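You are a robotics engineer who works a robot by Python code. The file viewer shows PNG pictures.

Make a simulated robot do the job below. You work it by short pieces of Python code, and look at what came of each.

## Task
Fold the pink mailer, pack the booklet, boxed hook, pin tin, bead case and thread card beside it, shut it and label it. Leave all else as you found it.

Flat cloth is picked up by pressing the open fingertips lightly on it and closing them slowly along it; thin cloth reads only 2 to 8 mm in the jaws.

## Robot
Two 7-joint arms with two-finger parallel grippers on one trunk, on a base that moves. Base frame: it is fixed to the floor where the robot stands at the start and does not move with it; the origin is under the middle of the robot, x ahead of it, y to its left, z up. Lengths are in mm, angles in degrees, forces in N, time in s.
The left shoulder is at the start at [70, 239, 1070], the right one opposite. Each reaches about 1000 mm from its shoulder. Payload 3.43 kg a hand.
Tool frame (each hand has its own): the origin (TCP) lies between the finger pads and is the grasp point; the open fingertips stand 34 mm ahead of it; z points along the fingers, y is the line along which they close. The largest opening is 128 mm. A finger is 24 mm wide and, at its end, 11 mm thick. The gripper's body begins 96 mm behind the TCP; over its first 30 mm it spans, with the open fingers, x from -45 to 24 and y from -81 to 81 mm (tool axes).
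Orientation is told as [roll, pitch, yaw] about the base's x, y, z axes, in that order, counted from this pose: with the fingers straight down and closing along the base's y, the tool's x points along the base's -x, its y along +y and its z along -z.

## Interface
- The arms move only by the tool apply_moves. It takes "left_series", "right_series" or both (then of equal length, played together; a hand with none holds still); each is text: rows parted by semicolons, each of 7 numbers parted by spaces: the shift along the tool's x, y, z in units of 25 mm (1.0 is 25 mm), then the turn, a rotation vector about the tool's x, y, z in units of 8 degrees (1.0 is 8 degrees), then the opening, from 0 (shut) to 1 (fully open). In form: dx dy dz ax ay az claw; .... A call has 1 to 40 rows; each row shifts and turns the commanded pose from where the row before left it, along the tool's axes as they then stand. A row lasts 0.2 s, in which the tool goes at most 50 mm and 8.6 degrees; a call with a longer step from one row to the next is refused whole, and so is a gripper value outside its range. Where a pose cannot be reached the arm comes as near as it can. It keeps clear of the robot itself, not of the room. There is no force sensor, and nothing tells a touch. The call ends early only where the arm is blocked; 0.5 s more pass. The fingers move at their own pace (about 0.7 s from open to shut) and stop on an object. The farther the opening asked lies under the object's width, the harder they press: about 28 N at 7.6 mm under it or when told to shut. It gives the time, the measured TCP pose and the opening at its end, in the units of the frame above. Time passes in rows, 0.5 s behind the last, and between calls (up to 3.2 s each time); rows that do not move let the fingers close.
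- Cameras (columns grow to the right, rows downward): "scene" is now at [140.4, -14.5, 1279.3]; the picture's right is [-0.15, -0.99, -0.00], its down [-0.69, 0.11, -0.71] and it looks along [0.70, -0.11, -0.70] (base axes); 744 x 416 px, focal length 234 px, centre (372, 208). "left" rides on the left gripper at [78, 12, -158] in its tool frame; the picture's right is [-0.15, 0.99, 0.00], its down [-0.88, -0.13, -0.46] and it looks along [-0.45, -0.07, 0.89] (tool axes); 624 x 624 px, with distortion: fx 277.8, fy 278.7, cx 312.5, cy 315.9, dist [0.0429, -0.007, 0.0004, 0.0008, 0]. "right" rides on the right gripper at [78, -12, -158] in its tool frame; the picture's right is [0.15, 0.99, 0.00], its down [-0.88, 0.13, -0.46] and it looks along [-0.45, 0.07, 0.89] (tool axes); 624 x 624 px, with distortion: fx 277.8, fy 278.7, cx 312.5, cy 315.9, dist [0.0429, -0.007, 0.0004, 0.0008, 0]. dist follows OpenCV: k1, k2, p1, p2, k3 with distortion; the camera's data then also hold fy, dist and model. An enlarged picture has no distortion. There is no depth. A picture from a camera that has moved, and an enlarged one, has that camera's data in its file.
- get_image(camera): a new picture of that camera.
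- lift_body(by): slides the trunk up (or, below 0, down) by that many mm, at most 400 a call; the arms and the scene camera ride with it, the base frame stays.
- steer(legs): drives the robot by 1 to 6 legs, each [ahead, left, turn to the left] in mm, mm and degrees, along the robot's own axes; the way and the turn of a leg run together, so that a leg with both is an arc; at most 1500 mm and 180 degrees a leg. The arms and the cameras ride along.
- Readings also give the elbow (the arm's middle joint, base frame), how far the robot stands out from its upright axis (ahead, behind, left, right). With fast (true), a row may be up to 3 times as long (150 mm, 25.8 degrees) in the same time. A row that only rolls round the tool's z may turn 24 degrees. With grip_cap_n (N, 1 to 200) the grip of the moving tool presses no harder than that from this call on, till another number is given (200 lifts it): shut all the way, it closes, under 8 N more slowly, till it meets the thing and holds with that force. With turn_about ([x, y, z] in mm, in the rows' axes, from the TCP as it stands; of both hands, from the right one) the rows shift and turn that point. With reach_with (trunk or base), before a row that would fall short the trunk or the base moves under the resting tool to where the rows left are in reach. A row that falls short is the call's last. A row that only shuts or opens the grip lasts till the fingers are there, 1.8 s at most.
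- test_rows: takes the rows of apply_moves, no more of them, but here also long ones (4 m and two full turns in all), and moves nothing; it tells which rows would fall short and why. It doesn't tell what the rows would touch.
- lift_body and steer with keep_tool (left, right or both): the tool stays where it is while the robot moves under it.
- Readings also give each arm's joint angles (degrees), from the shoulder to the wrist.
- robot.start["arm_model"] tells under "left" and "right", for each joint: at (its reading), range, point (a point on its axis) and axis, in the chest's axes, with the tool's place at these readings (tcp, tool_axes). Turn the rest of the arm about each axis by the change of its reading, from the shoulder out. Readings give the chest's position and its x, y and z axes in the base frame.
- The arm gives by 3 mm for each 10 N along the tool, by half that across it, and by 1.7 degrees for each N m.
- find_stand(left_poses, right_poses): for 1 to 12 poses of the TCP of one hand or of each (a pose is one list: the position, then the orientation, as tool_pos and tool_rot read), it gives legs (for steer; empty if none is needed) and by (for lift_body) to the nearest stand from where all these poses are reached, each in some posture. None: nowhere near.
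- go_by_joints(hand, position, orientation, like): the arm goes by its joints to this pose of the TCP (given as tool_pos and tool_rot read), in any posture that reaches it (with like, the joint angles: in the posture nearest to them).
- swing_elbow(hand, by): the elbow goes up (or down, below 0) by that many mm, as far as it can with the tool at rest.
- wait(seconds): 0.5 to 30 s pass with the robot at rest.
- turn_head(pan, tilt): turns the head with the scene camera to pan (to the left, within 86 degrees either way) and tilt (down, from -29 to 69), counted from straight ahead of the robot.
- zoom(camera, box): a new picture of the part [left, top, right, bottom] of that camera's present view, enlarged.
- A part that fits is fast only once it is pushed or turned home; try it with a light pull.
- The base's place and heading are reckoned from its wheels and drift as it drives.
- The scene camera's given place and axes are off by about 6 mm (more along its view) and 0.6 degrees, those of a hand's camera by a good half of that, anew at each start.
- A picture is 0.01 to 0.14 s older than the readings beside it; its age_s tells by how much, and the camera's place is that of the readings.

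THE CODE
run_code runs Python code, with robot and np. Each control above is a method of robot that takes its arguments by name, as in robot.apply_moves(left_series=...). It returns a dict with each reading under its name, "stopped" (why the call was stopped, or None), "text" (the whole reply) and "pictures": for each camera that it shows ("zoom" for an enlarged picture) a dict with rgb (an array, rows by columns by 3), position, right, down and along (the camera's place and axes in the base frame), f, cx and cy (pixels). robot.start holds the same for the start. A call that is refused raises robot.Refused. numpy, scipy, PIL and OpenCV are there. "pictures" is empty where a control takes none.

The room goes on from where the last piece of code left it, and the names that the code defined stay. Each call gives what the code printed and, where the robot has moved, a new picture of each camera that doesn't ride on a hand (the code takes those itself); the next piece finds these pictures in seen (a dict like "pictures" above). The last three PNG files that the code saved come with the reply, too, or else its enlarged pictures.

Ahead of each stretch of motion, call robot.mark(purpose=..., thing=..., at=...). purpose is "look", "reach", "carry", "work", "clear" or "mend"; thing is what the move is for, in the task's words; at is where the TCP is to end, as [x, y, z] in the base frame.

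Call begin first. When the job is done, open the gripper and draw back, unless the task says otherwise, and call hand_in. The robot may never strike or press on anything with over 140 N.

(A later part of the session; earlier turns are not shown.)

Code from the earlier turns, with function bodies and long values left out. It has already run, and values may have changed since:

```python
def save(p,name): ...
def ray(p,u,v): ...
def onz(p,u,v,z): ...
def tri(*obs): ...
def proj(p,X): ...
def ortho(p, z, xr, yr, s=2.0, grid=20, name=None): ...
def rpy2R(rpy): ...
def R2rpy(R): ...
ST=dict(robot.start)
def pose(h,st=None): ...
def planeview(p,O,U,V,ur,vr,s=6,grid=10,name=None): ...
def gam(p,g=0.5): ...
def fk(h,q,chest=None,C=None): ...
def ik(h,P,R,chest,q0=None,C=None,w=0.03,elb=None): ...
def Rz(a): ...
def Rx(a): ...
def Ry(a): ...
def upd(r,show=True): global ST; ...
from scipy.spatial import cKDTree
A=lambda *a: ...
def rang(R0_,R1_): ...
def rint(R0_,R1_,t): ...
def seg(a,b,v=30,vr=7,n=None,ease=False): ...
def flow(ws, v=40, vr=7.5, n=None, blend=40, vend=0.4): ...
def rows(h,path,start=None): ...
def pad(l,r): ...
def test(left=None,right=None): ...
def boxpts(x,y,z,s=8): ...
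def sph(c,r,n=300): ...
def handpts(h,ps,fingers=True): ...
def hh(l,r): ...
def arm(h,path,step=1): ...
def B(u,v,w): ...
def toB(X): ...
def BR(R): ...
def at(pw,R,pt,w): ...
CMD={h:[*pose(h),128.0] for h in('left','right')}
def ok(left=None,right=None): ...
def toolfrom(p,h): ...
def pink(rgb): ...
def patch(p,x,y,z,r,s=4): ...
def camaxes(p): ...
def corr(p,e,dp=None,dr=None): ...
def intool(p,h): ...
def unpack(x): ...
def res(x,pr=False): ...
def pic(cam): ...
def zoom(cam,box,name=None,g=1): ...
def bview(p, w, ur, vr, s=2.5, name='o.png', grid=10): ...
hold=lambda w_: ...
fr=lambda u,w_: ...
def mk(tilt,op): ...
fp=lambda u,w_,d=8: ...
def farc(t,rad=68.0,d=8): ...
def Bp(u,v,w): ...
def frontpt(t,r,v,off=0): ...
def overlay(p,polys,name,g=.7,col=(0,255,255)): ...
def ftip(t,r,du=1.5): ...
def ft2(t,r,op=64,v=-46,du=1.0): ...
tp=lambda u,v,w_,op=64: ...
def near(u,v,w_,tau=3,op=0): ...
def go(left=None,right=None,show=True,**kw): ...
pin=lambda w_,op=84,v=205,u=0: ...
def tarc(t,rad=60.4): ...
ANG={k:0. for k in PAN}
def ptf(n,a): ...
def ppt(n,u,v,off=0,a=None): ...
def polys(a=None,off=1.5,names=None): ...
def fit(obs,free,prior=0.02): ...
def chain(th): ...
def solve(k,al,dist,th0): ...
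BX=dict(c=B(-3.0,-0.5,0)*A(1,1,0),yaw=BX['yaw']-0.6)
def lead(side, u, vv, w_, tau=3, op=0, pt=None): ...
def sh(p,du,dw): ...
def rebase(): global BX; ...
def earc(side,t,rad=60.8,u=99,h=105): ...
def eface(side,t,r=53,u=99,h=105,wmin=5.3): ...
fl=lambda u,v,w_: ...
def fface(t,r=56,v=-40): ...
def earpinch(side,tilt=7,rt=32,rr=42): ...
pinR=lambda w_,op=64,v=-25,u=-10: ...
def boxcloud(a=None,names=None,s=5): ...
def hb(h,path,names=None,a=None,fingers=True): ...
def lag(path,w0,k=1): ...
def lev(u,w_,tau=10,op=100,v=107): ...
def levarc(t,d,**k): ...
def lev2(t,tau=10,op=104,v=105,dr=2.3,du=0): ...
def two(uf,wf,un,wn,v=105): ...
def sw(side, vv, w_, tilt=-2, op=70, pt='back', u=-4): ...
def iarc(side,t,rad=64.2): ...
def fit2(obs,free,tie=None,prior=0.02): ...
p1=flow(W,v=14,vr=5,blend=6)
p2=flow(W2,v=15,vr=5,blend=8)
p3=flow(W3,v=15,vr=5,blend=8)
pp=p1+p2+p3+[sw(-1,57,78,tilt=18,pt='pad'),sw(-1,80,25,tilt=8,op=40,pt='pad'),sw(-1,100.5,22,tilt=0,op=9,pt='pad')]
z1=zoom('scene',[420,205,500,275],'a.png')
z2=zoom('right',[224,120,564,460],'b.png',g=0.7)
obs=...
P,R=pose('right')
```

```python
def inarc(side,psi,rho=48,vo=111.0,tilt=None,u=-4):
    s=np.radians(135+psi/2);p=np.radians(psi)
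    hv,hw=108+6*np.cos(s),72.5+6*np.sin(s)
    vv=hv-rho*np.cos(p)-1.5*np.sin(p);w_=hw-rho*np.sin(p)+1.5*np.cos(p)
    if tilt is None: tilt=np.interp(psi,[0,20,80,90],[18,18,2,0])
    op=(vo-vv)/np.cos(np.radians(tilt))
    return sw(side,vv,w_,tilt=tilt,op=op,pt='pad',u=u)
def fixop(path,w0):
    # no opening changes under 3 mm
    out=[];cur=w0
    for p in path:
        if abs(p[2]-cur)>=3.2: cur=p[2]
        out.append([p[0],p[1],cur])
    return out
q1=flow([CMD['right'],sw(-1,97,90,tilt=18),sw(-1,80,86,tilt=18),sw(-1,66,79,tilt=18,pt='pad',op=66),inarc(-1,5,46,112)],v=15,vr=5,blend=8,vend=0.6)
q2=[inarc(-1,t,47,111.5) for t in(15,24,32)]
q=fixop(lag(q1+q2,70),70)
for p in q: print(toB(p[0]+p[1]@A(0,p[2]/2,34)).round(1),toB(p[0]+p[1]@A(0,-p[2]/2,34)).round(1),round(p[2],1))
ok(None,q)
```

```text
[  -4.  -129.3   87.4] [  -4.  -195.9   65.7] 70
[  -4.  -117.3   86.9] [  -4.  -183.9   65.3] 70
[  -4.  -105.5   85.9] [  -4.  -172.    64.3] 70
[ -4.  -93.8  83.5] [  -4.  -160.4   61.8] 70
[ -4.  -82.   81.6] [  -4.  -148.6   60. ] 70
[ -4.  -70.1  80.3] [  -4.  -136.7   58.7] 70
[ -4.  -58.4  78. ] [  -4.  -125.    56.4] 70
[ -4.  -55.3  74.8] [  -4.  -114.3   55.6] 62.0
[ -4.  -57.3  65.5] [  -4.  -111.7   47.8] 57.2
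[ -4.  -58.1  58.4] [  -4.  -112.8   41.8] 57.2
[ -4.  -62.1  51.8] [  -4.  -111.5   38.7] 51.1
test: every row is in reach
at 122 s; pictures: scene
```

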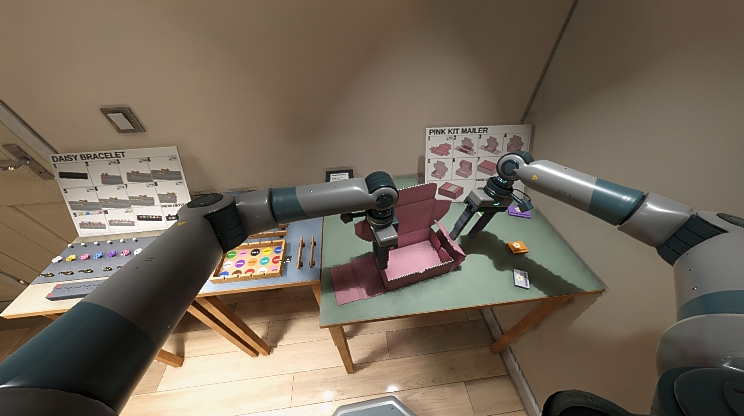

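```python
r=go(None,q)
z1=zoom('scene',[410,205,490,275],'a.png')
z2=zoom('right',[224,120,564,460],'b.png',g=0.7)
```

```text
t 124.5 stopped None
  left [624.4, -34.4, 900.8] [-3.2, 0.2, -81.2] w 34.0 elb [584.5, 303.1, 1146.4] q [73, 4, -89, 91, 76, -90, 6]
  right [652.8, -234.3, 881.0] [15.2, -0.1, 8.6] w 51.4 elb [403.1, -510.5, 1132.7] q [57, 56, -68, 104, -97, 79, -144]
  chest [107.0, 62.3, 1267.8] out [616.0, 299.0, 310.0, 660.0] base [106.3, 65.2, -0.4]
   left meas-cmd [-0.6  0.2  6.5] [ 0.3 -0.3  0.1]
   right meas-cmd [-0.4 -1.6  2.9] [ 0.4 -0.  -0.1]
at 125 s; pictures: scene, a.png, b.png
```

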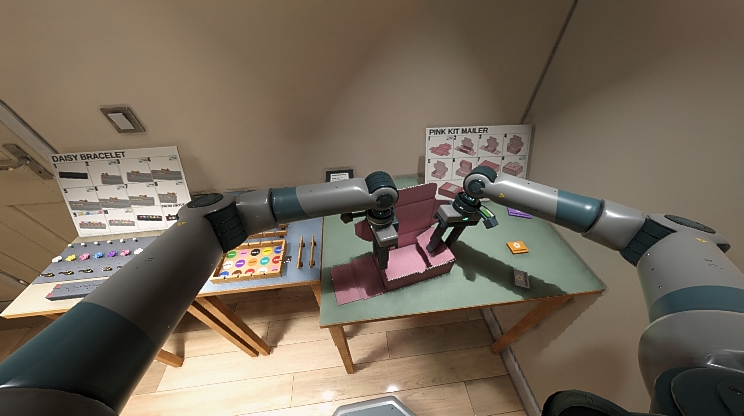

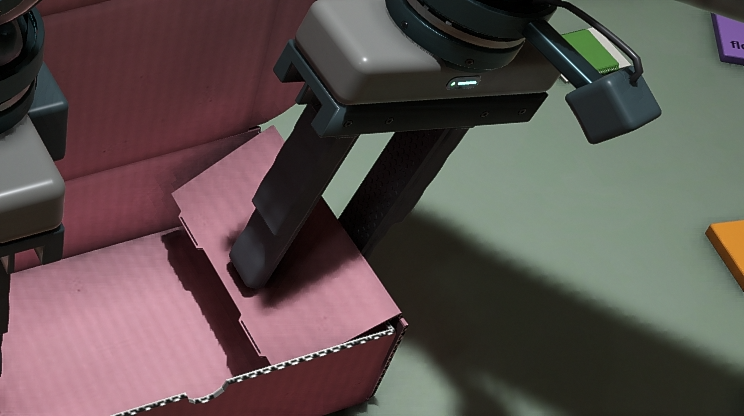

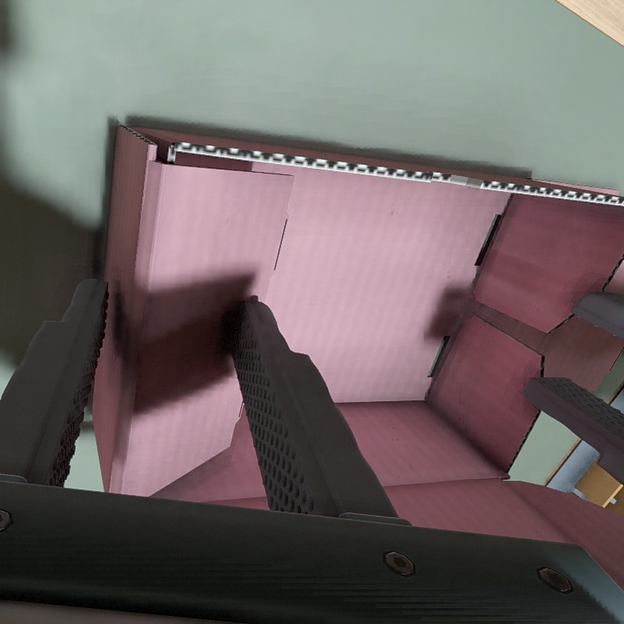

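```python
ANG.update(oR=86,sR=60,iR=60)
obs=[(z1,'iR',63,-253.5,-1.5,(172,194)),(z1,'iR',66,-185,-1.5,(274,126)),(z1,'iR',-66,-185,-1.5,(401,315)),(z1,'oR',-70,-179,0,(406,323)),(z1,'oR',-70,-108,-1.5,(375,398)),
(z2,'iR',-63,-253.5,-1.5,(293,175)),(z2,'iR',-66,-185,-1.5,(163,164)),(z2,'oR',-70,-179,-1.5,(151,144)),(z2,'oR',-70,-108,-1.5,(119,125)),
(z1,'efR',-137,-105,0,(393,328)),(z1,'ebR',137,-105,0,(258,129))]
fit2(obs,['oR','sR','du','dv','dyaw'],{'iR':'sR'})
print(toB(ppt('iR',0,-253.5,0)),toB(ppt('iR',0,-185,0)),toB(ppt('oR',0,-179,0)))
P,R=pose('right');o=ST['right_opening'] if 'right_opening' in ST else 51.4
print(toB(P+R@A(0,25.7,34)),toB(P+R@A(0,-25.7,34)))
overlay(z1,polys(),'c.png')
print([k for k in ST])
```

```text
{'oR': 85.2, 'sR': 61.8, 'du': 1.3, 'dv': -0.3, 'dyaw': -0.4} res [1.  1.4 2.  2.2 2.9 1.3 0.2 4.5 1.9 2.2 0.9]
[  1.  -49.2  42.4] [   0.5 -109.1   75.5] [   0.5 -114.2   72.3]
[ -4.6 -63.3  54.9] [  -4.6 -112.9   41.5]
['stopped', 'text', 'time_s', 'left_tool_pos', 'left_tool_rot', 'left_gripper_width', 'left_joint angles', 'left_elbow', 'right_tool_pos', 'right_tool_rot', 'right_gripper_width', 'right_joint angles', 'right_elbow', "right joints allow a turn about the tool's z of", 'trunk travel left (down, up)', 'robot x, y, heading', 'stands out', 'chest position', 'chest axes', 'head pan, tilt']
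at 125 s; pictures: c.png
```

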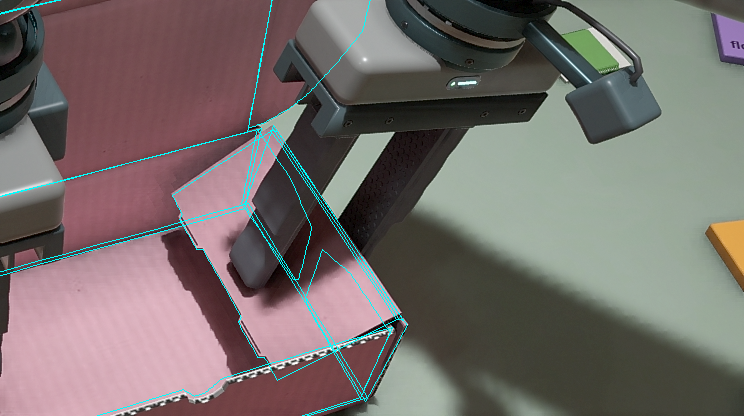

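```python
q=[inarc(-1,t,50,v) for t,v in zip((39,47,55,63,70,77,84,90),(111,110.5,110.5,110,110,110,109.5,109.5))]
q=fixop(lag(q+[q[-1]],CMD['right'][2]),CMD['right'][2])
q[-1]=[q[-1][0],q[-1][1],0.0]
for p in q: print(toB(p[0]+p[1]@A(0,p[2]/2,34)).round(1),toB(p[0]+p[1]@A(0,-p[2]/2,34)).round(1),round(p[2],1))
if ok(None,q):
    robot.mark(purpose='work',thing='right side wall of the pink mailer',at=[float(x) for x in q[-1][0]])
    r=go(None,q)
    z1=zoom('scene',[410,205,490,275],'a.png')
    z2=zoom('right',[224,120,564,460],'b.png',g=0.7)
    z3=zoom('left',[130,130,500,430],'c.png',g=0.7)
```

```text
[ -4. -62.  45.] [  -4.  -111.8   33.5] 51.1
[ -4.  -63.8  39.8] [  -4.  -114.    30.2] 51.1
[ -4.  -69.7  34.6] [  -4.  -113.2   28. ] 44.1
[ -4.  -74.9  30.4] [  -4.  -113.2   26. ] 38.6
[ -4.  -80.8  27.3] [  -4.  -112.8   24.7] 32.1
[ -4.  -86.4  24.9] [  -4.  -112.9   23.6] 26.5
[ -4.  -92.   23.3] [  -4.  -112.7   22.9] 20.7
[ -4.  -97.9  22.5] [  -4.  -112.1   22.5] 14.2
[  -4.  -105.    22.5] [  -4.  -105.    22.5] 0.0
test: every row is in reach
t 127.5 stopped None
  left [624.9, -34.5, 900.4] [-3.3, 0.2, -81.2] w 34.6 elb [584.5, 303.1, 1146.4] q [73, 4, -89, 91, 76, -90, 6]
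  right [654.8, -241.9, 857.5] [0.0, 0.0, 8.9] w 8.5 elb [425.9, -491.2, 1125.8] q [59, 52, -74, 107, -111, 87, -136]
  chest [108.1, 63.5, 1267.8] out [606.0, 299.0, 311.0, 636.0] base [106.3, 65.2, -0.4]
   left meas-cmd [-0.1  0.1  6.1] [ 0.2 -0.2  0.1]
   right meas-cmd [0.1 0.2 1. ] [0.  0.  0.2]
at 128 s; pictures: scene, a.png, b.png, c.png
```

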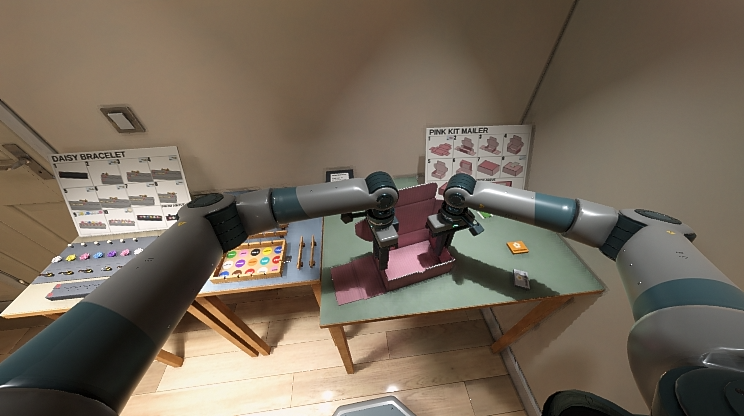

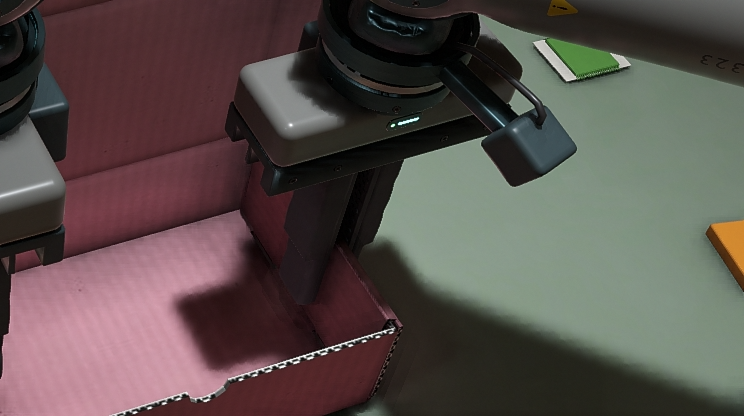

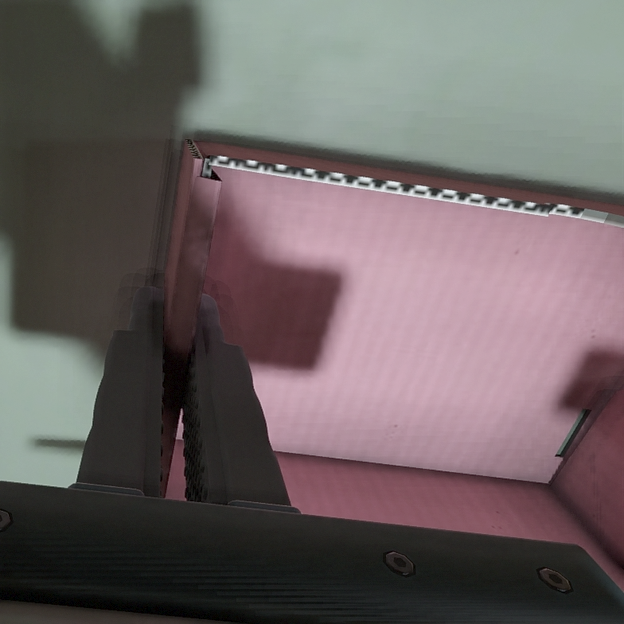

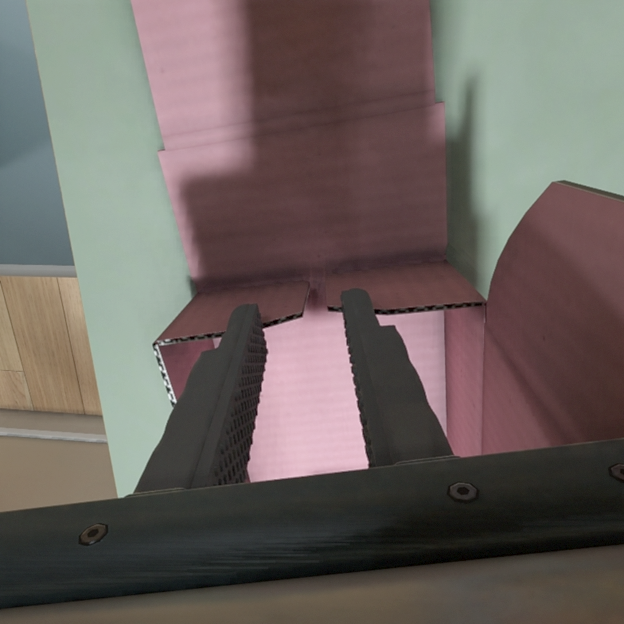

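```python
print(r['text'])
z1=zoom('scene',[432,238,460,272],'a.png',g=0.6)
z2=zoom('right',[290,170,400,300],'b.png',g=0.6)
```

```text
time_s: 127.5
left_tool_pos: [624.9, -34.5, 900.4]
left_tool_rot: [-3.3, 0.2, -81.2]
left_gripper_width: 34.6
left_joint angles: [73.2, 4.4, -88.7, 91.4, 76.4, -90.1, 5.6]
left_elbow: [584.5, 303.1, 1146.4]
right_tool_pos: [654.8, -241.9, 857.5]
right_tool_rot: [0.0, 0.0, 8.9]
right_gripper_width: 8.5
right_joint angles: [58.9, 51.5, -74.2, 107.0, -111.0, 86.8, -135.6]
right_elbow: [425.9, -491.2, 1125.8]
right joints allow a turn about the tool's z of: [320.0, -40.0]
trunk travel left (down, up): [-750.0, 190.0]
robot x, y, heading: [106.3, 65.2, -0.4]
stands out: [606.0, 299.0, 311.0, 636.0]
chest position: [108.1, 63.5, 1267.8]
chest axes: [[1.0, -0.003, -0.0032], [0.003, 1.0, 0.001], [0.0031, -0.001, 1.0]]
head pan, tilt: [-8.8, 44.3]
at 128 s; pictures: a.png, b.png
```

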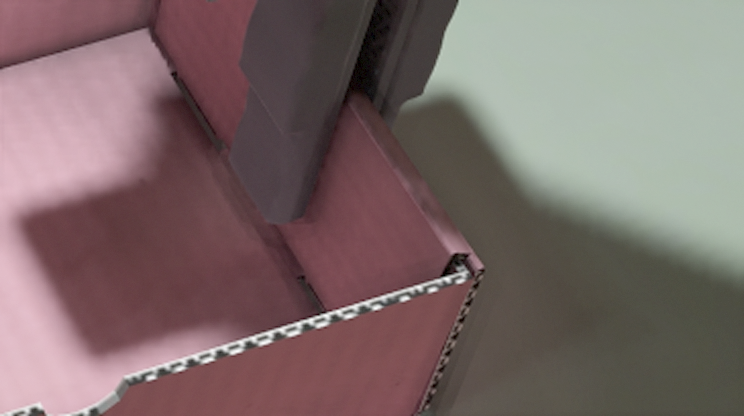

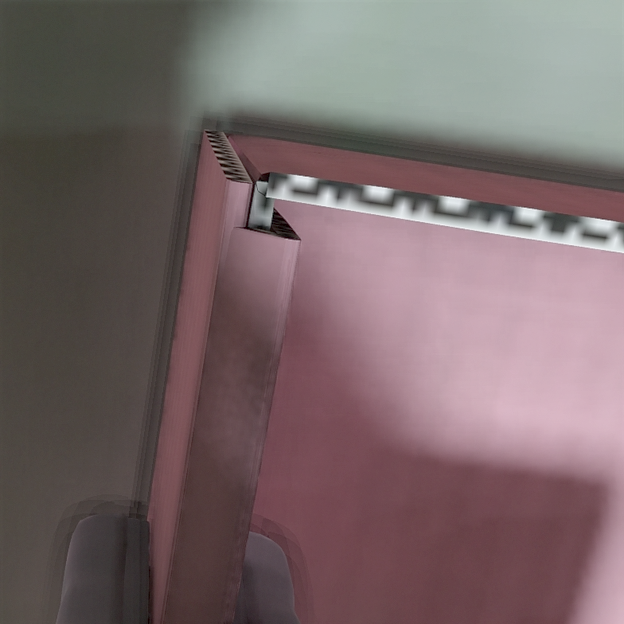

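```python
c=CMD['right']
q=[[c[0]+A(0,0,-d),c[1],0.0] for d in(3,6,8)]
robot.mark(purpose='work',thing='tabs of the right side wall',at=[float(x) for x in q[-1][0]])
r=go(None,q)
z1b=zoom('scene',[432,238,460,272],'a.png',g=0.6)
z2b=zoom('right',[290,170,400,300],'b.png',g=0.6)
c=CMD['right']
for uu in(24,30,34):
    p=sw(-1,105,22,tilt=0,op=0,pt='pad',u=uu);print(uu,hb('right',[p],['lid','dR','tuck','back'],fingers=False),hh(None,[p]))
```

```text
t 128.6 stopped None
  left [624.8, -34.5, 900.4] [-3.2, 0.1, -81.2] w 34.4 elb [587.5, 300.9, 1143.9] q [73, 4, -89, 91, 76, -90, 6]
  right [654.8, -241.9, 857.2] [-0.1, 0.0, 8.9] w 8.0 elb [425.7, -492.3, 1125.4] q [59, 51, -74, 107, -111, 87, -136]
  chest [105.4, 64.1, 1269.1] out [607.0, 299.0, 311.0, 635.0] base [106.3, 65.2, -0.4]
   left meas-cmd [-0.2  0.1  6.1] [ 0.2 -0.3  0.1]
   right meas-cmd [0.1 0.2 8.7] [-0.1 -0.   0.2]
24 [3.] [82.]
30 [3.] [82.]
34 [1.] [83.]
at 129 s; pictures: scene, a.png, b.png
```

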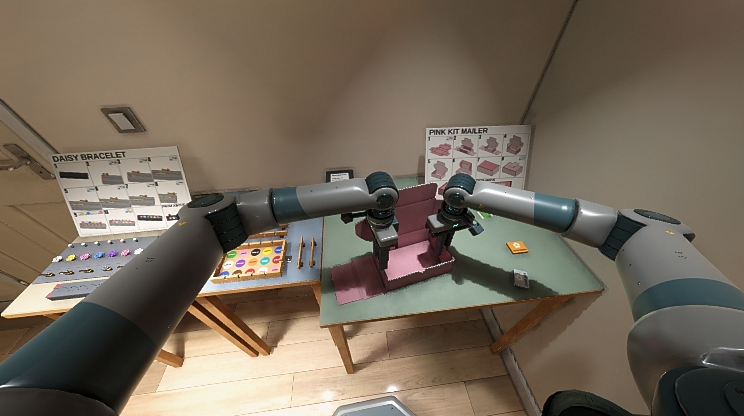

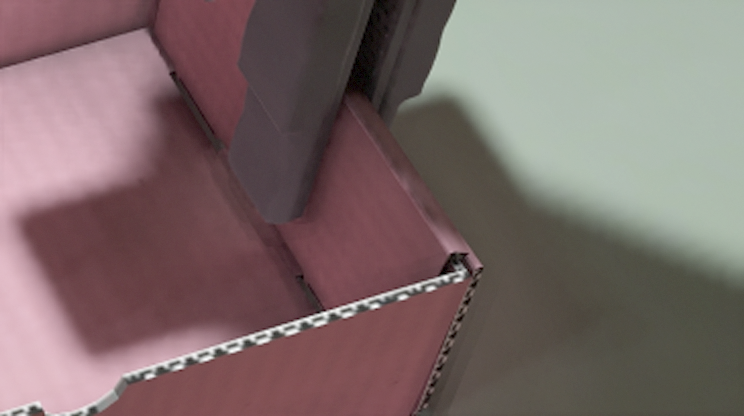

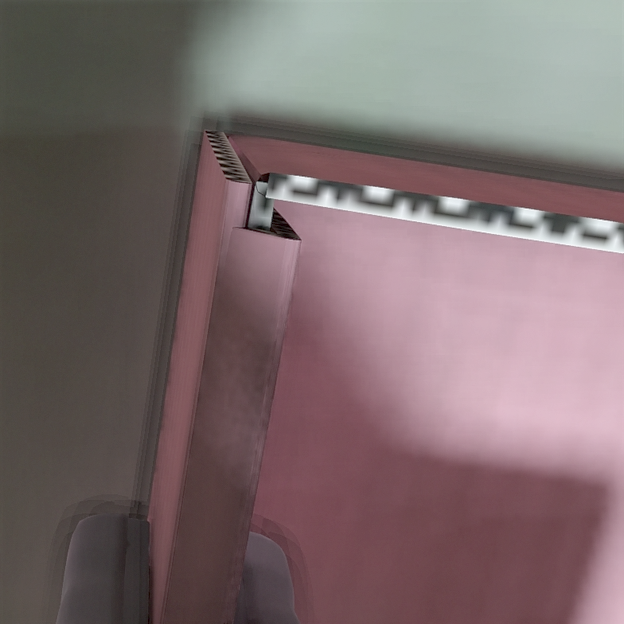

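```python
a=sw(-1,105-14,23.5,tilt=0,op=28,pt='pad',u=-4);b=sw(-1,105-14,23.5,tilt=0,op=28,pt='pad',u=22)
q=[a]+seg(a,b,n=2)
for n_ in('lid','dR','tuck','back'): print(n_,hb('right',q,[n_],fingers=False))
robot.mark(purpose='reach',thing='right side wall of the pink mailer, at its back tab',at=[float(x) for x in q[-1][0]])
r=go(None,q)
z1b=zoom('scene',[432,238,460,272],'a.png',g=0.6)
z2b=zoom('right',[260,130,420,330],'b.png',g=0.6)
```

```text
lid [38. 25. 12.]
dR [37. 24. 11.]
tuck [27. 16.  4.]
back [88. 84. 80.]
t 129.7 stopped None
  left [625.1, -34.7, 900.2] [-3.3, 0.2, -81.2] w 34.5 elb [585.7, 302.8, 1146.8] q [73, 4, -89, 91, 76, -90, 6]
  right [679.1, -238.7, 857.5] [-0.1, 0.1, 8.5] w 28.4 elb [438.4, -475.0, 1123.3] q [60, 49, -74, 102, -110, 87, -138]
  chest [107.9, 63.9, 1268.6] out [633.0, 299.0, 311.0, 624.0] base [106.3, 65.2, -0.4]
   left meas-cmd [ 0.1 -0.1  5.9] [ 0.2 -0.2  0.1]
   right meas-cmd [-1.3 -0.5  0. ] [-0.1  0.1 -0.2]
at 130 s; pictures: scene, a.png, b.png
```

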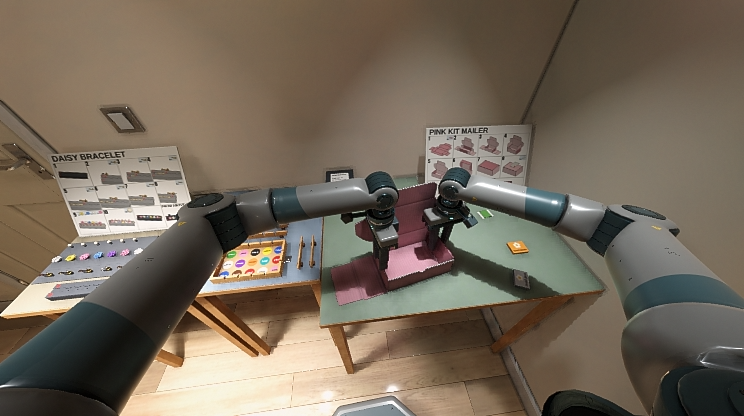

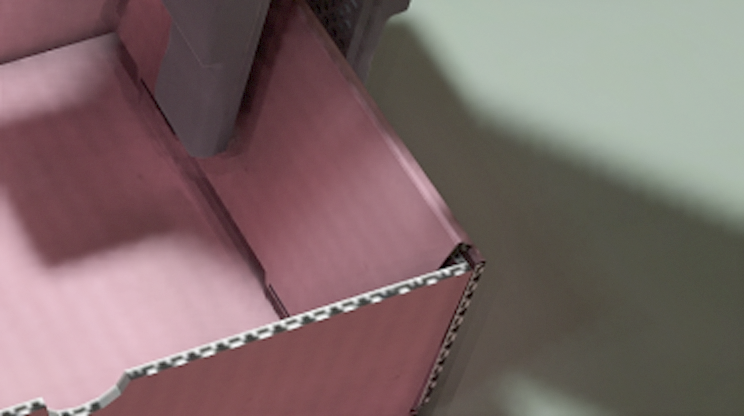

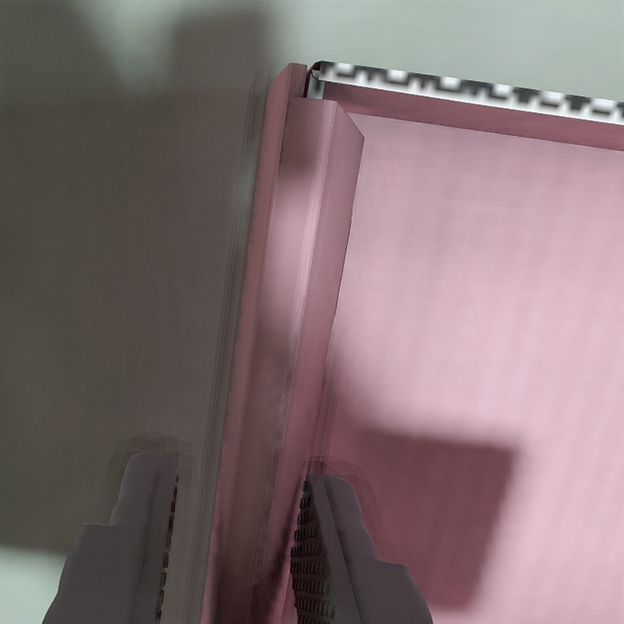

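```python
c=sw(-1,105,23.5,tilt=0,op=0,pt='pad',u=22)
q=[c]+[[c[0]+A(0,0,-d),c[1],0.0] for d in(4,8,12,15,17)]
robot.mark(purpose='work',thing='tabs of the right side wall',at=[float(x) for x in q[-1][0]])
r=go(None,q,grip_cap_n=18)
z1c=zoom('scene',[432,238,460,272],'a.png',g=0.6)
z2c=zoom('right',[260,130,420,330],'b.png',g=0.6)
```

```text
t 132.0 stopped None
  left [624.8, -34.6, 900.2] [-3.1, 0.0, -81.3] w 34.6 elb [584.5, 302.4, 1144.4] q [73, 4, -89, 91, 76, -90, 5]
  right [681.3, -241.0, 850.9] [-0.2, -0.4, 9.0] w 8.6 elb [438.2, -477.3, 1120.6] q [60, 49, -74, 101, -111, 86, -139]
  chest [105.1, 62.9, 1268.4] out [632.0, 299.0, 311.0, 623.0] base [106.3, 65.2, -0.4]
   left meas-cmd [-0.2 -0.   5.9] [ 0.1 -0.5  0. ]
   right meas-cmd [ 0.9 -2.8 10.4] [-0.1 -0.4  0.3]
at 132 s; pictures: scene, a.png, b.png
```

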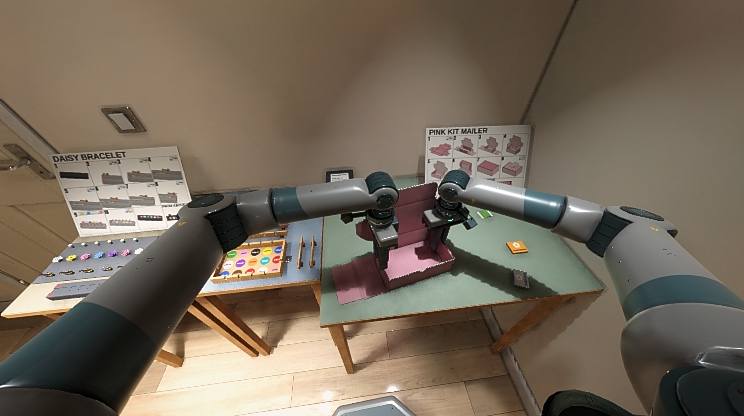

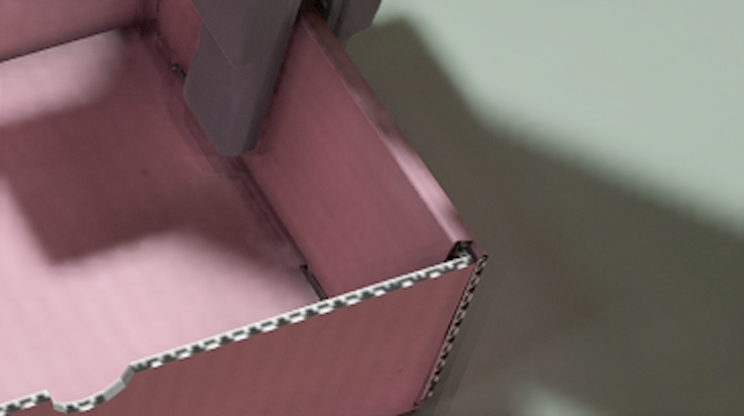

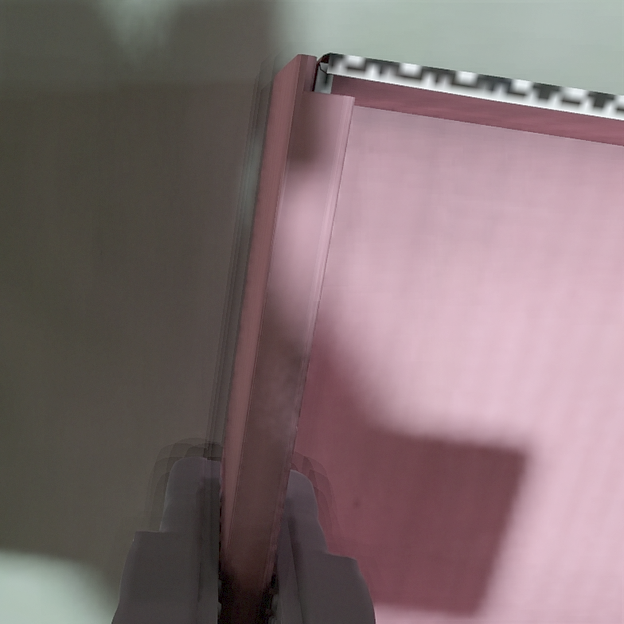

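```python
from PIL import Image
def crop(p,X,hw=70,s=5):
    c=proj(p,X)[0];im=Image.fromarray(p['rgb']).transform((2*hw*s,2*hw*s),Image.AFFINE,(1/s,0,c[0]-hw,0,1/s,c[1]-hw),Image.BICUBIC)
    return np.array(im)
ims=[np.hstack([crop(p,B(-66,-105,70),40,6),crop(p,B(-25,-101,5),40,6)]) for p in(z1,z1c)]
im=np.vstack(ims).astype(float)/255
Image.fromarray((im**0.7*255).astype(np.uint8)).save('a.png')
z3=zoom('right',[300,130,360,190],'b.png',g=0.7)
```

```text
at 132 s; pictures: a.png, b.png
```

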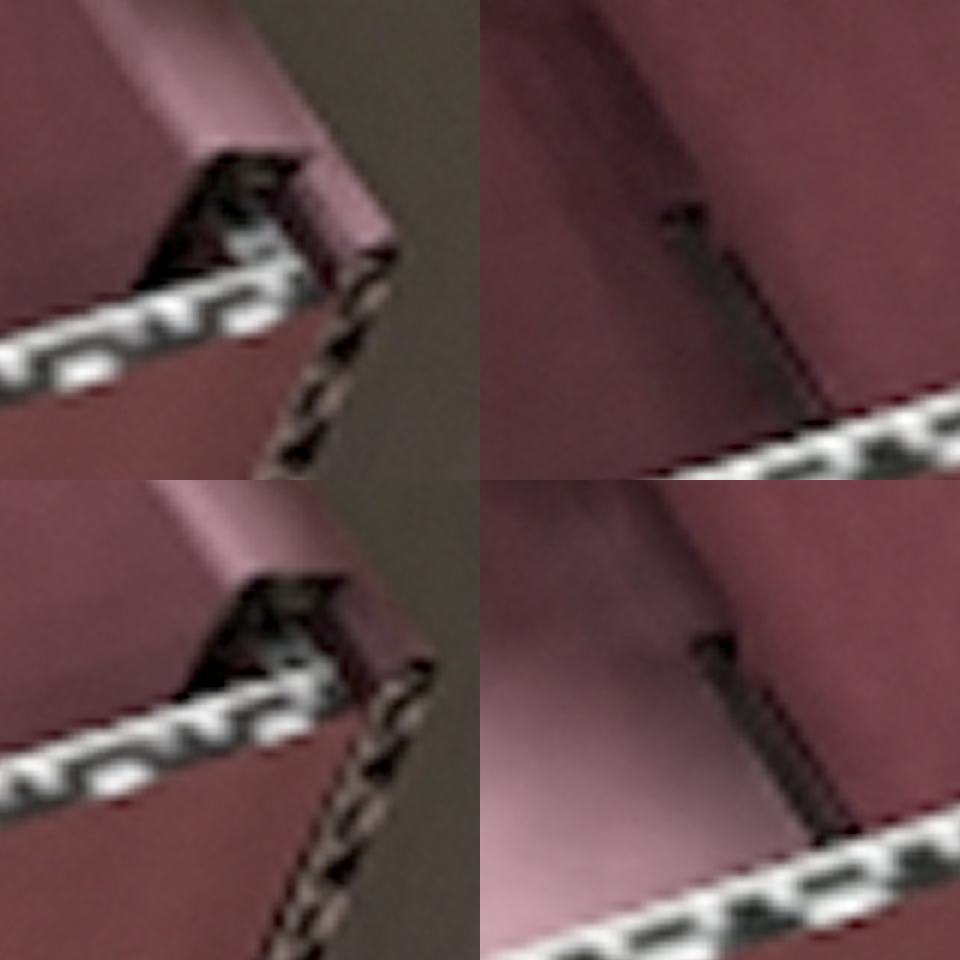

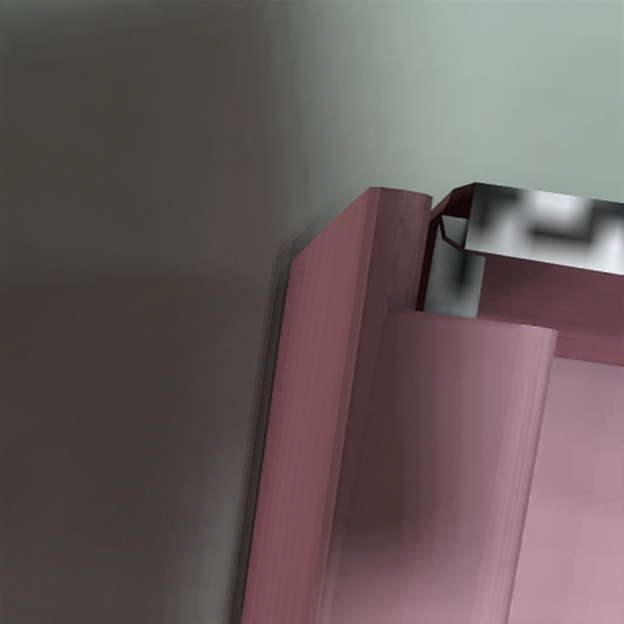

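```python
a=sw(-1,105,16,tilt=0,op=0,pt='pad',u=22)
q=[a,[a[0],a[1],20.0]]
robot.mark(purpose='work',thing='check that the tabs of the right side wall hold',at=[float(x) for x in q[-1][0]])
r=go(None,q)
z1d=zoom('scene',[432,238,460,272],'a.png',g=0.6)
z2d=zoom('right',[260,130,420,330],'b.png',g=0.6)
```

```text
t 133.4 stopped None
  left [625.1, -34.6, 900.0] [-3.3, 0.0, -81.3] w 34.1 elb [586.9, 303.8, 1146.8] q [73, 4, -89, 91, 76, -90, 6]
  right [680.9, -239.3, 850.4] [0.1, 0.1, 9.0] w 19.9 elb [439.2, -481.3, 1122.1] q [60, 49, -74, 102, -111, 86, -138]
  chest [107.4, 63.5, 1269.0] out [633.0, 299.0, 311.0, 624.0] base [106.3, 65.2, -0.4]
   left meas-cmd [ 0.1 -0.   5.7] [ 0.  -0.3  0. ]
   right meas-cmd [ 0.5 -1.1  0.4] [0.1 0.1 0.3]
at 133 s; pictures: scene, a.png, b.png
```

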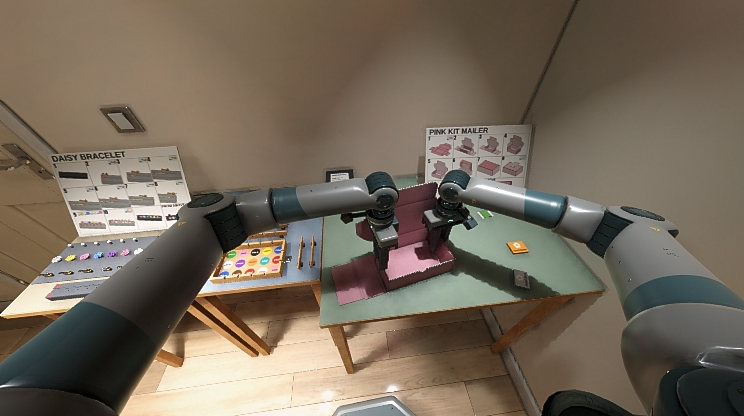

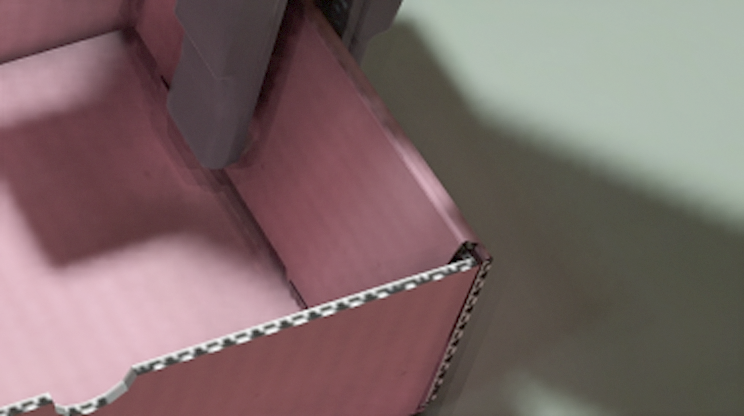

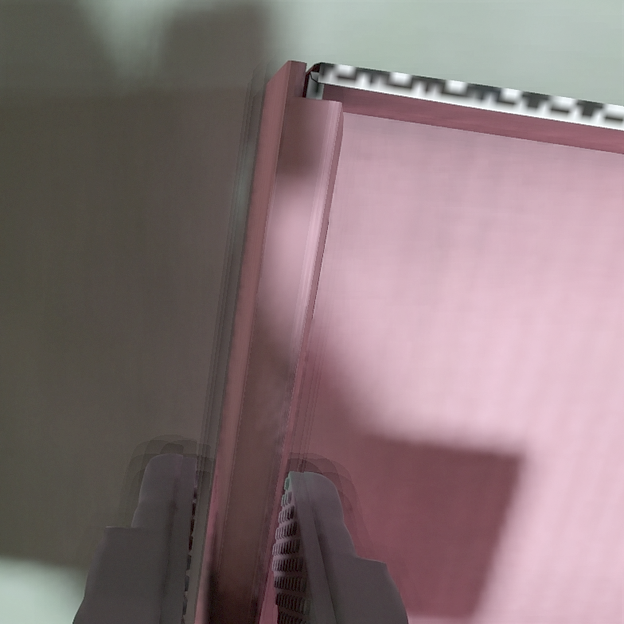

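```python
ANG.update(oR=90,sR=90,iR=90,du=0.5,dv=-0.5,dyaw=0)
RP=sw(-1,105,16,tilt=0,op=0,pt='pad',u=22);RP[2]=9
TR=cKDTree(handpts('right',RP));TB=cKDTree(boxcloud(None,['lid','tuck','dL','dR','front','back','efL','ebL']))
def topR(side,a,b,yaw): return BR(Ry(-b)@Rx(side*a)@Rz(yaw))
res=[]
for yaw in(-90,-70,-50,-30,0,20):
  for a in(15,25,35,45):
    for b in(0,10,20,30,40):
      for uu in(-30,-45):
        R=topR(-1,a,b,yaw);p=at(B(uu,-101,74),R,(0,0,34),0);H=handpts('left',p);Hn=handpts('left',p,False)
        d1=TR.query(H)[0].min();d2=TB.query(H)[0].min()
        if d1>14 and d2>6: res.append((round(rang(R,CMD['left'][1])),yaw,a,b,uu,round(d1),round(d2)))
res.sort();print(toB(B(0,0,0)+topR(-1,25,20,-90)@A(0,0,-100)))
for x in res[:40]: print(x)
```

```text
[-31.   42.3  85.2]
(48, -90, 35, 30, -45, 19, 11)
(48, -70, 35, 30, -45, 14, 8)
(50, -70, 25, 40, -30, 14, 17)
(54, -70, 35, 40, -30, 23, 14)
(55, -90, 35, 40, -45, 29, 9)
(55, -90, 35, 40, -30, 26, 15)
(56, -90, 45, 30, -45, 19, 11)
(57, -50, 25, 40, -30, 16, 15)
(58, -50, 45, 20, -45, 19, 8)
(59, -70, 45, 40, -30, 19, 12)
(59, -50, 35, 40, -30, 22, 15)
(59, -50, 45, 30, -45, 28, 6)
(59, -50, 45, 30, -30, 21, 19)
(62, -90, 45, 40, -45, 38, 8)
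(62, -90, 45, 40, -30, 26, 15)
(63, -50, 45, 40, -30, 29, 13)
(67, -30, 35, 30, -45, 22, 6)
(69, -30, 35, 40, -30, 27, 16)
(69, -30, 45, 20, -45, 23, 8)
(69, -30, 45, 20, -30, 17, 22)
(70, -30, 45, 10, -45, 15, 9)
(70, -30, 45, 30, -45, 38, 6)
(70, -30, 45, 30, -30, 25, 19)
(71, -30, 45, 40, -30, 26, 16)
(90, 0, 35, 40, -45, 21, 8)
(90, 0, 45, 40, -45, 33, 8)
(90, 0, 45, 40, -30, 26, 13)
(91, 0, 25, 40, -45, 14, 8)
(91, 0, 45, 30, -45, 26, 10)
(91, 0, 45, 30, -30, 26, 20)
(92, 0, 45, 20, -45, 26, 12)
(92, 0, 45, 20, -30, 16, 26)
(105, 20, 45, 40, -30, 28, 14)
(107, 20, 45, 30, -45, 30, 7)
(107, 20, 45, 30, -30, 26, 18)
(109, 20, 45, 20, -45, 18, 9)
at 133 s; pictures: none, as the robot has not moved
```

```python
Rt=topR(-1,33,38,-90)
def ptop(w_,uu=-36,vv=101.0): return at(B(uu,-vv,w_),Rt,(0,-11,34),0)
c=CMD['left']
W1=[c[0]+A(0,0,24)+Rz(BX['yaw'])@A(-6,-6,0),rint(c[1],Rt,0.05),30]
W2=at(B(-28,-10,108),rint(c[1],Rt,0.62),(0,0,34),0)
pl=flow([c,W1,W2,ptop(92,vv=96),ptop(78)],v=38,vr=7.5,blend=25)
pl=fixop(pl,c[2]);pl=[[p[0],p[1],0.0 if p[2]<3.3 else p[2]] for p in pl]
pr_=[sw(-1,105,16,tilt=0,op=0,pt='pad',u=22)]
print(len(pl),[round(p[2]) for p in pl])
print(hh(pl,[RP]));print(hb('left',pl,['front','efL','ebL','back']));print(hb('left',pl,['lid','tuck','dL']))
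ok(pl+[ptop(64)],None);arm('left',pl,3)
print([toB(ptop(75)[0]+Rt@A(x,y,34)).round(1) for x in(-12,12) for y in(-11,11)])
```

```text
10 [35, 27, 20, 13, 6, 0, 0, 0, 0, 0]
[85. 78. 66. 56. 37. 29. 23. 20. 22. 20.]
[ 7. 18. 36. 39. 41. 44. 42. 40. 37. 28.]
[ 2. 14. 29. 45. 60. 75. 86. 89. 89. 88.]
test: every row is in reach
   0 [622. -38. 907.] [73, 4, -88, 92, 76, -90, 6] 0.0 [ 586.  302. 1148.]
   3 [611. -98. 929.] [73, 2, -90, 102, 59, -85, 15] 0.0 [ 585.  281. 1146.]
   6 [ 606. -172.  931.] [70, -4, -95, 104, 35, -80, 21] 0.0 [ 573.  242. 1124.]
   9 [ 611. -226.  907.] [66, -8, -101, 98, 18, -74, 25] 0.0 [ 554.  209. 1095.]
[array([ -40. , -111.1,   80.2]), array([ -22.7, -111.1,   93.7]), array([-32. , -90.9,  69.8]), array([-14.6, -90.9,  83.4])]
at 133 s; pictures: scene
```

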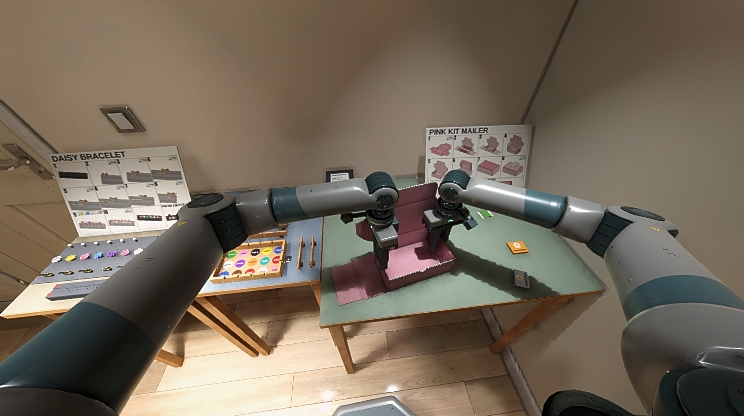

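```python
robot.mark(purpose='work',thing='right inner wall, pressed out against the ears',at=[float(x) for x in pr_[0][0]])
r=go(None,pr_,grip_cap_n=10,show=False)
robot.mark(purpose='reach',thing='top of the right side wall',at=[float(x) for x in pl[-1][0]])
r=go(pl,None)
z1=zoom('scene',[410,205,490,275],'a.png',g=0.7)
z2=zoom('right',[260,130,420,330],'b.png',g=0.6)
z3=zoom('left',[190,190,440,440],'c.png',g=0.7)
```

```text
t 136.9 stopped None
  left [610.8, -224.1, 906.8] [42.8, -25.4, -102.9] w 0.0 elb [556.8, 208.8, 1104.5] q [68, -8, -102, 100, 19, -75, 27]
  right [680.9, -240.1, 851.4] [-0.2, 0.2, 8.7] w 8.6 elb [440.2, -479.2, 1121.7] q [60, 49, -74, 102, -111, 87, -138]
  chest [108.4, 62.0, 1268.3] out [634.0, 299.0, 305.0, 624.0] base [106.3, 65.2, -0.4]
   left meas-cmd [-0.   1.9 -0.4] [0.1 0.1 0.2]
   right meas-cmd [ 0.5 -1.9  1.4] [-0.2  0.2  0. ]
at 137 s; pictures: scene, a.png, b.png, c.png
```

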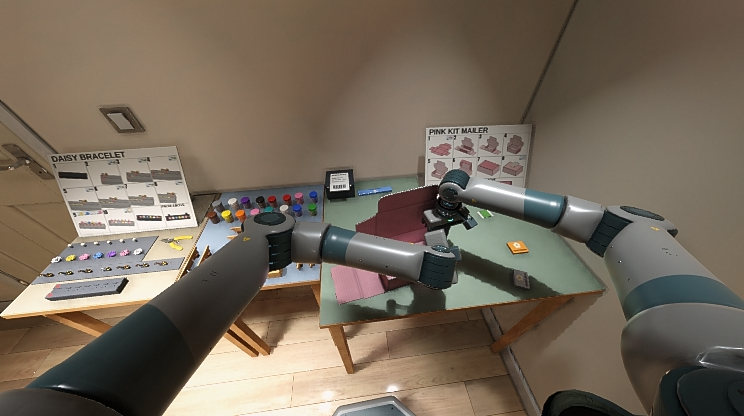

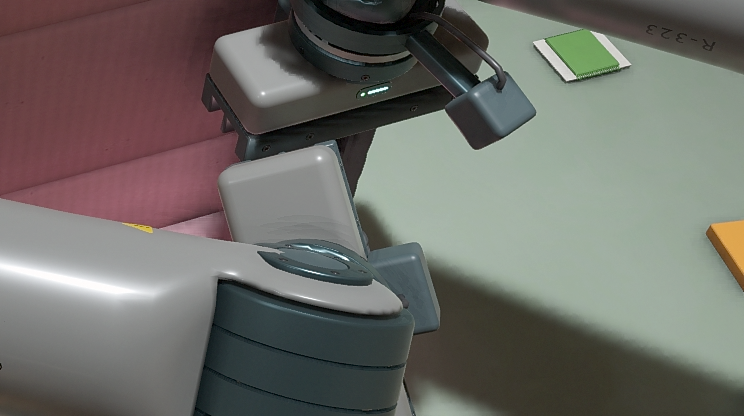

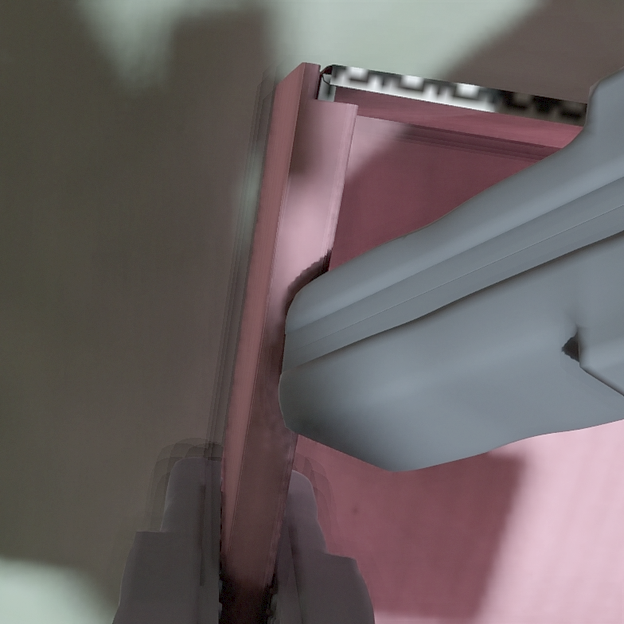

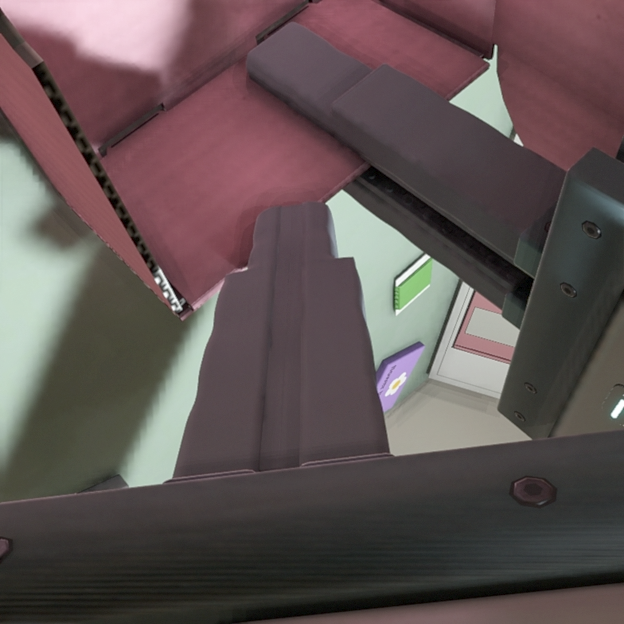

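```python
t1=zoom('left',[218,218,268,268],'a.png',g=0.6)
t2=zoom('left',[280,165,330,215],'b.png',g=0.6)
t3=zoom('left',[200,140,400,340],'c.png',g=0.6)
```

```text
at 137 s; pictures: a.png, b.png, c.png
```

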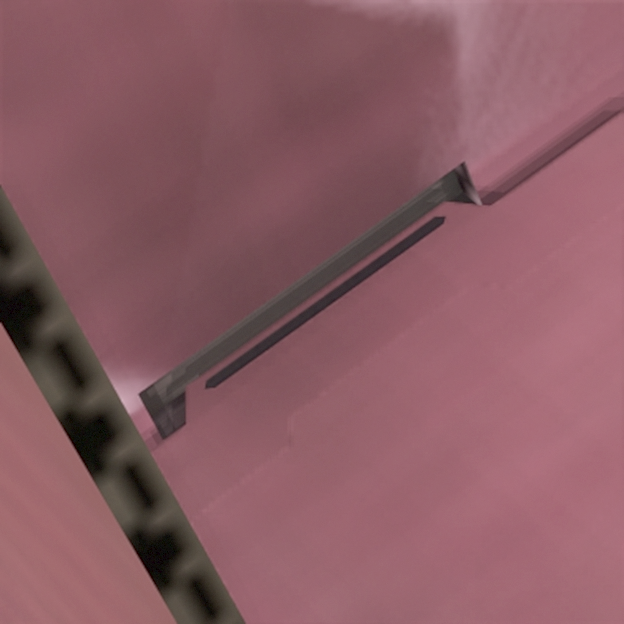

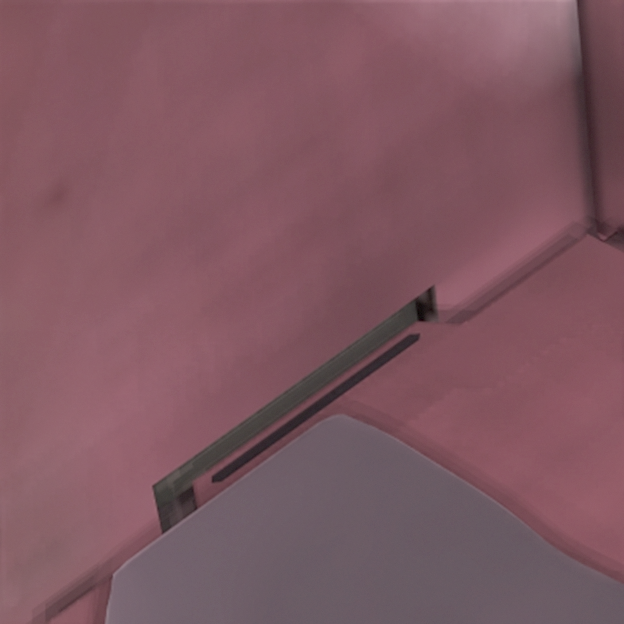

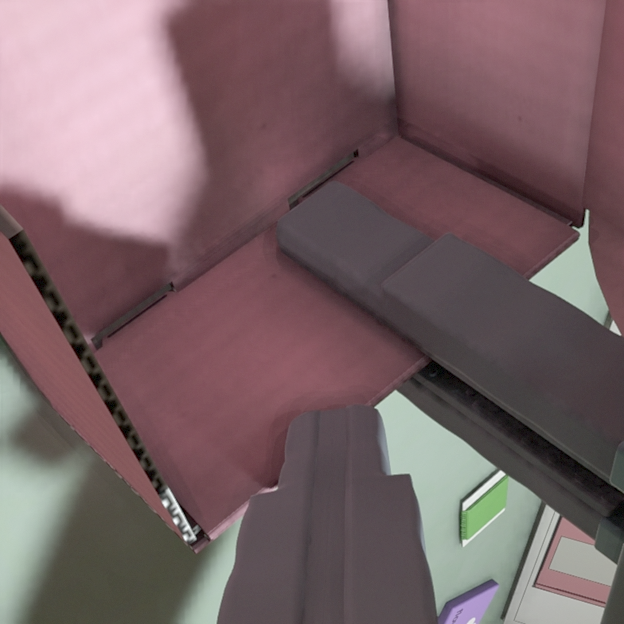

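```python
q=[ptop(x,vv=102.5) for x in(74,70,67,65)]
robot.mark(purpose='work',thing='top of the right side wall, pressed down so its tabs click',at=[float(x) for x in q[-1][0]])
r=go(q,None)
t1b=zoom('left',[218,218,268,268],'a.png',g=0.6)
t2b=zoom('left',[280,165,330,215],'b.png',g=0.6)
z2=zoom('right',[260,130,420,330],'c.png',g=0.6)
P,R=pose('left');print(toB(P+R@A(0,-11,34)))
```

```text
t 138.0 stopped None
  left [610.4, -226.3, 902.5] [43.5, -25.9, -103.2] w 0.0 elb [553.6, 209.6, 1099.0] q [67, -8, -102, 99, 17, -74, 28]
  right [680.8, -240.1, 851.4] [-0.2, 0.2, 8.7] w 8.6 elb [441.2, -474.0, 1122.9] q [60, 49, -74, 102, -111, 87, -138]
  chest [107.2, 63.4, 1268.8] out [633.0, 299.0, 306.0, 623.0] base [106.3, 65.2, -0.4]
   left meas-cmd [-0.7  1.2  8.3] [-0.6 -0.4  0.2]
   right meas-cmd [ 0.4 -1.9  1.4] [-0.2  0.2  0. ]
[ -36.3 -101.5   73.5]
at 138 s; pictures: scene, a.png, b.png, c.png
```

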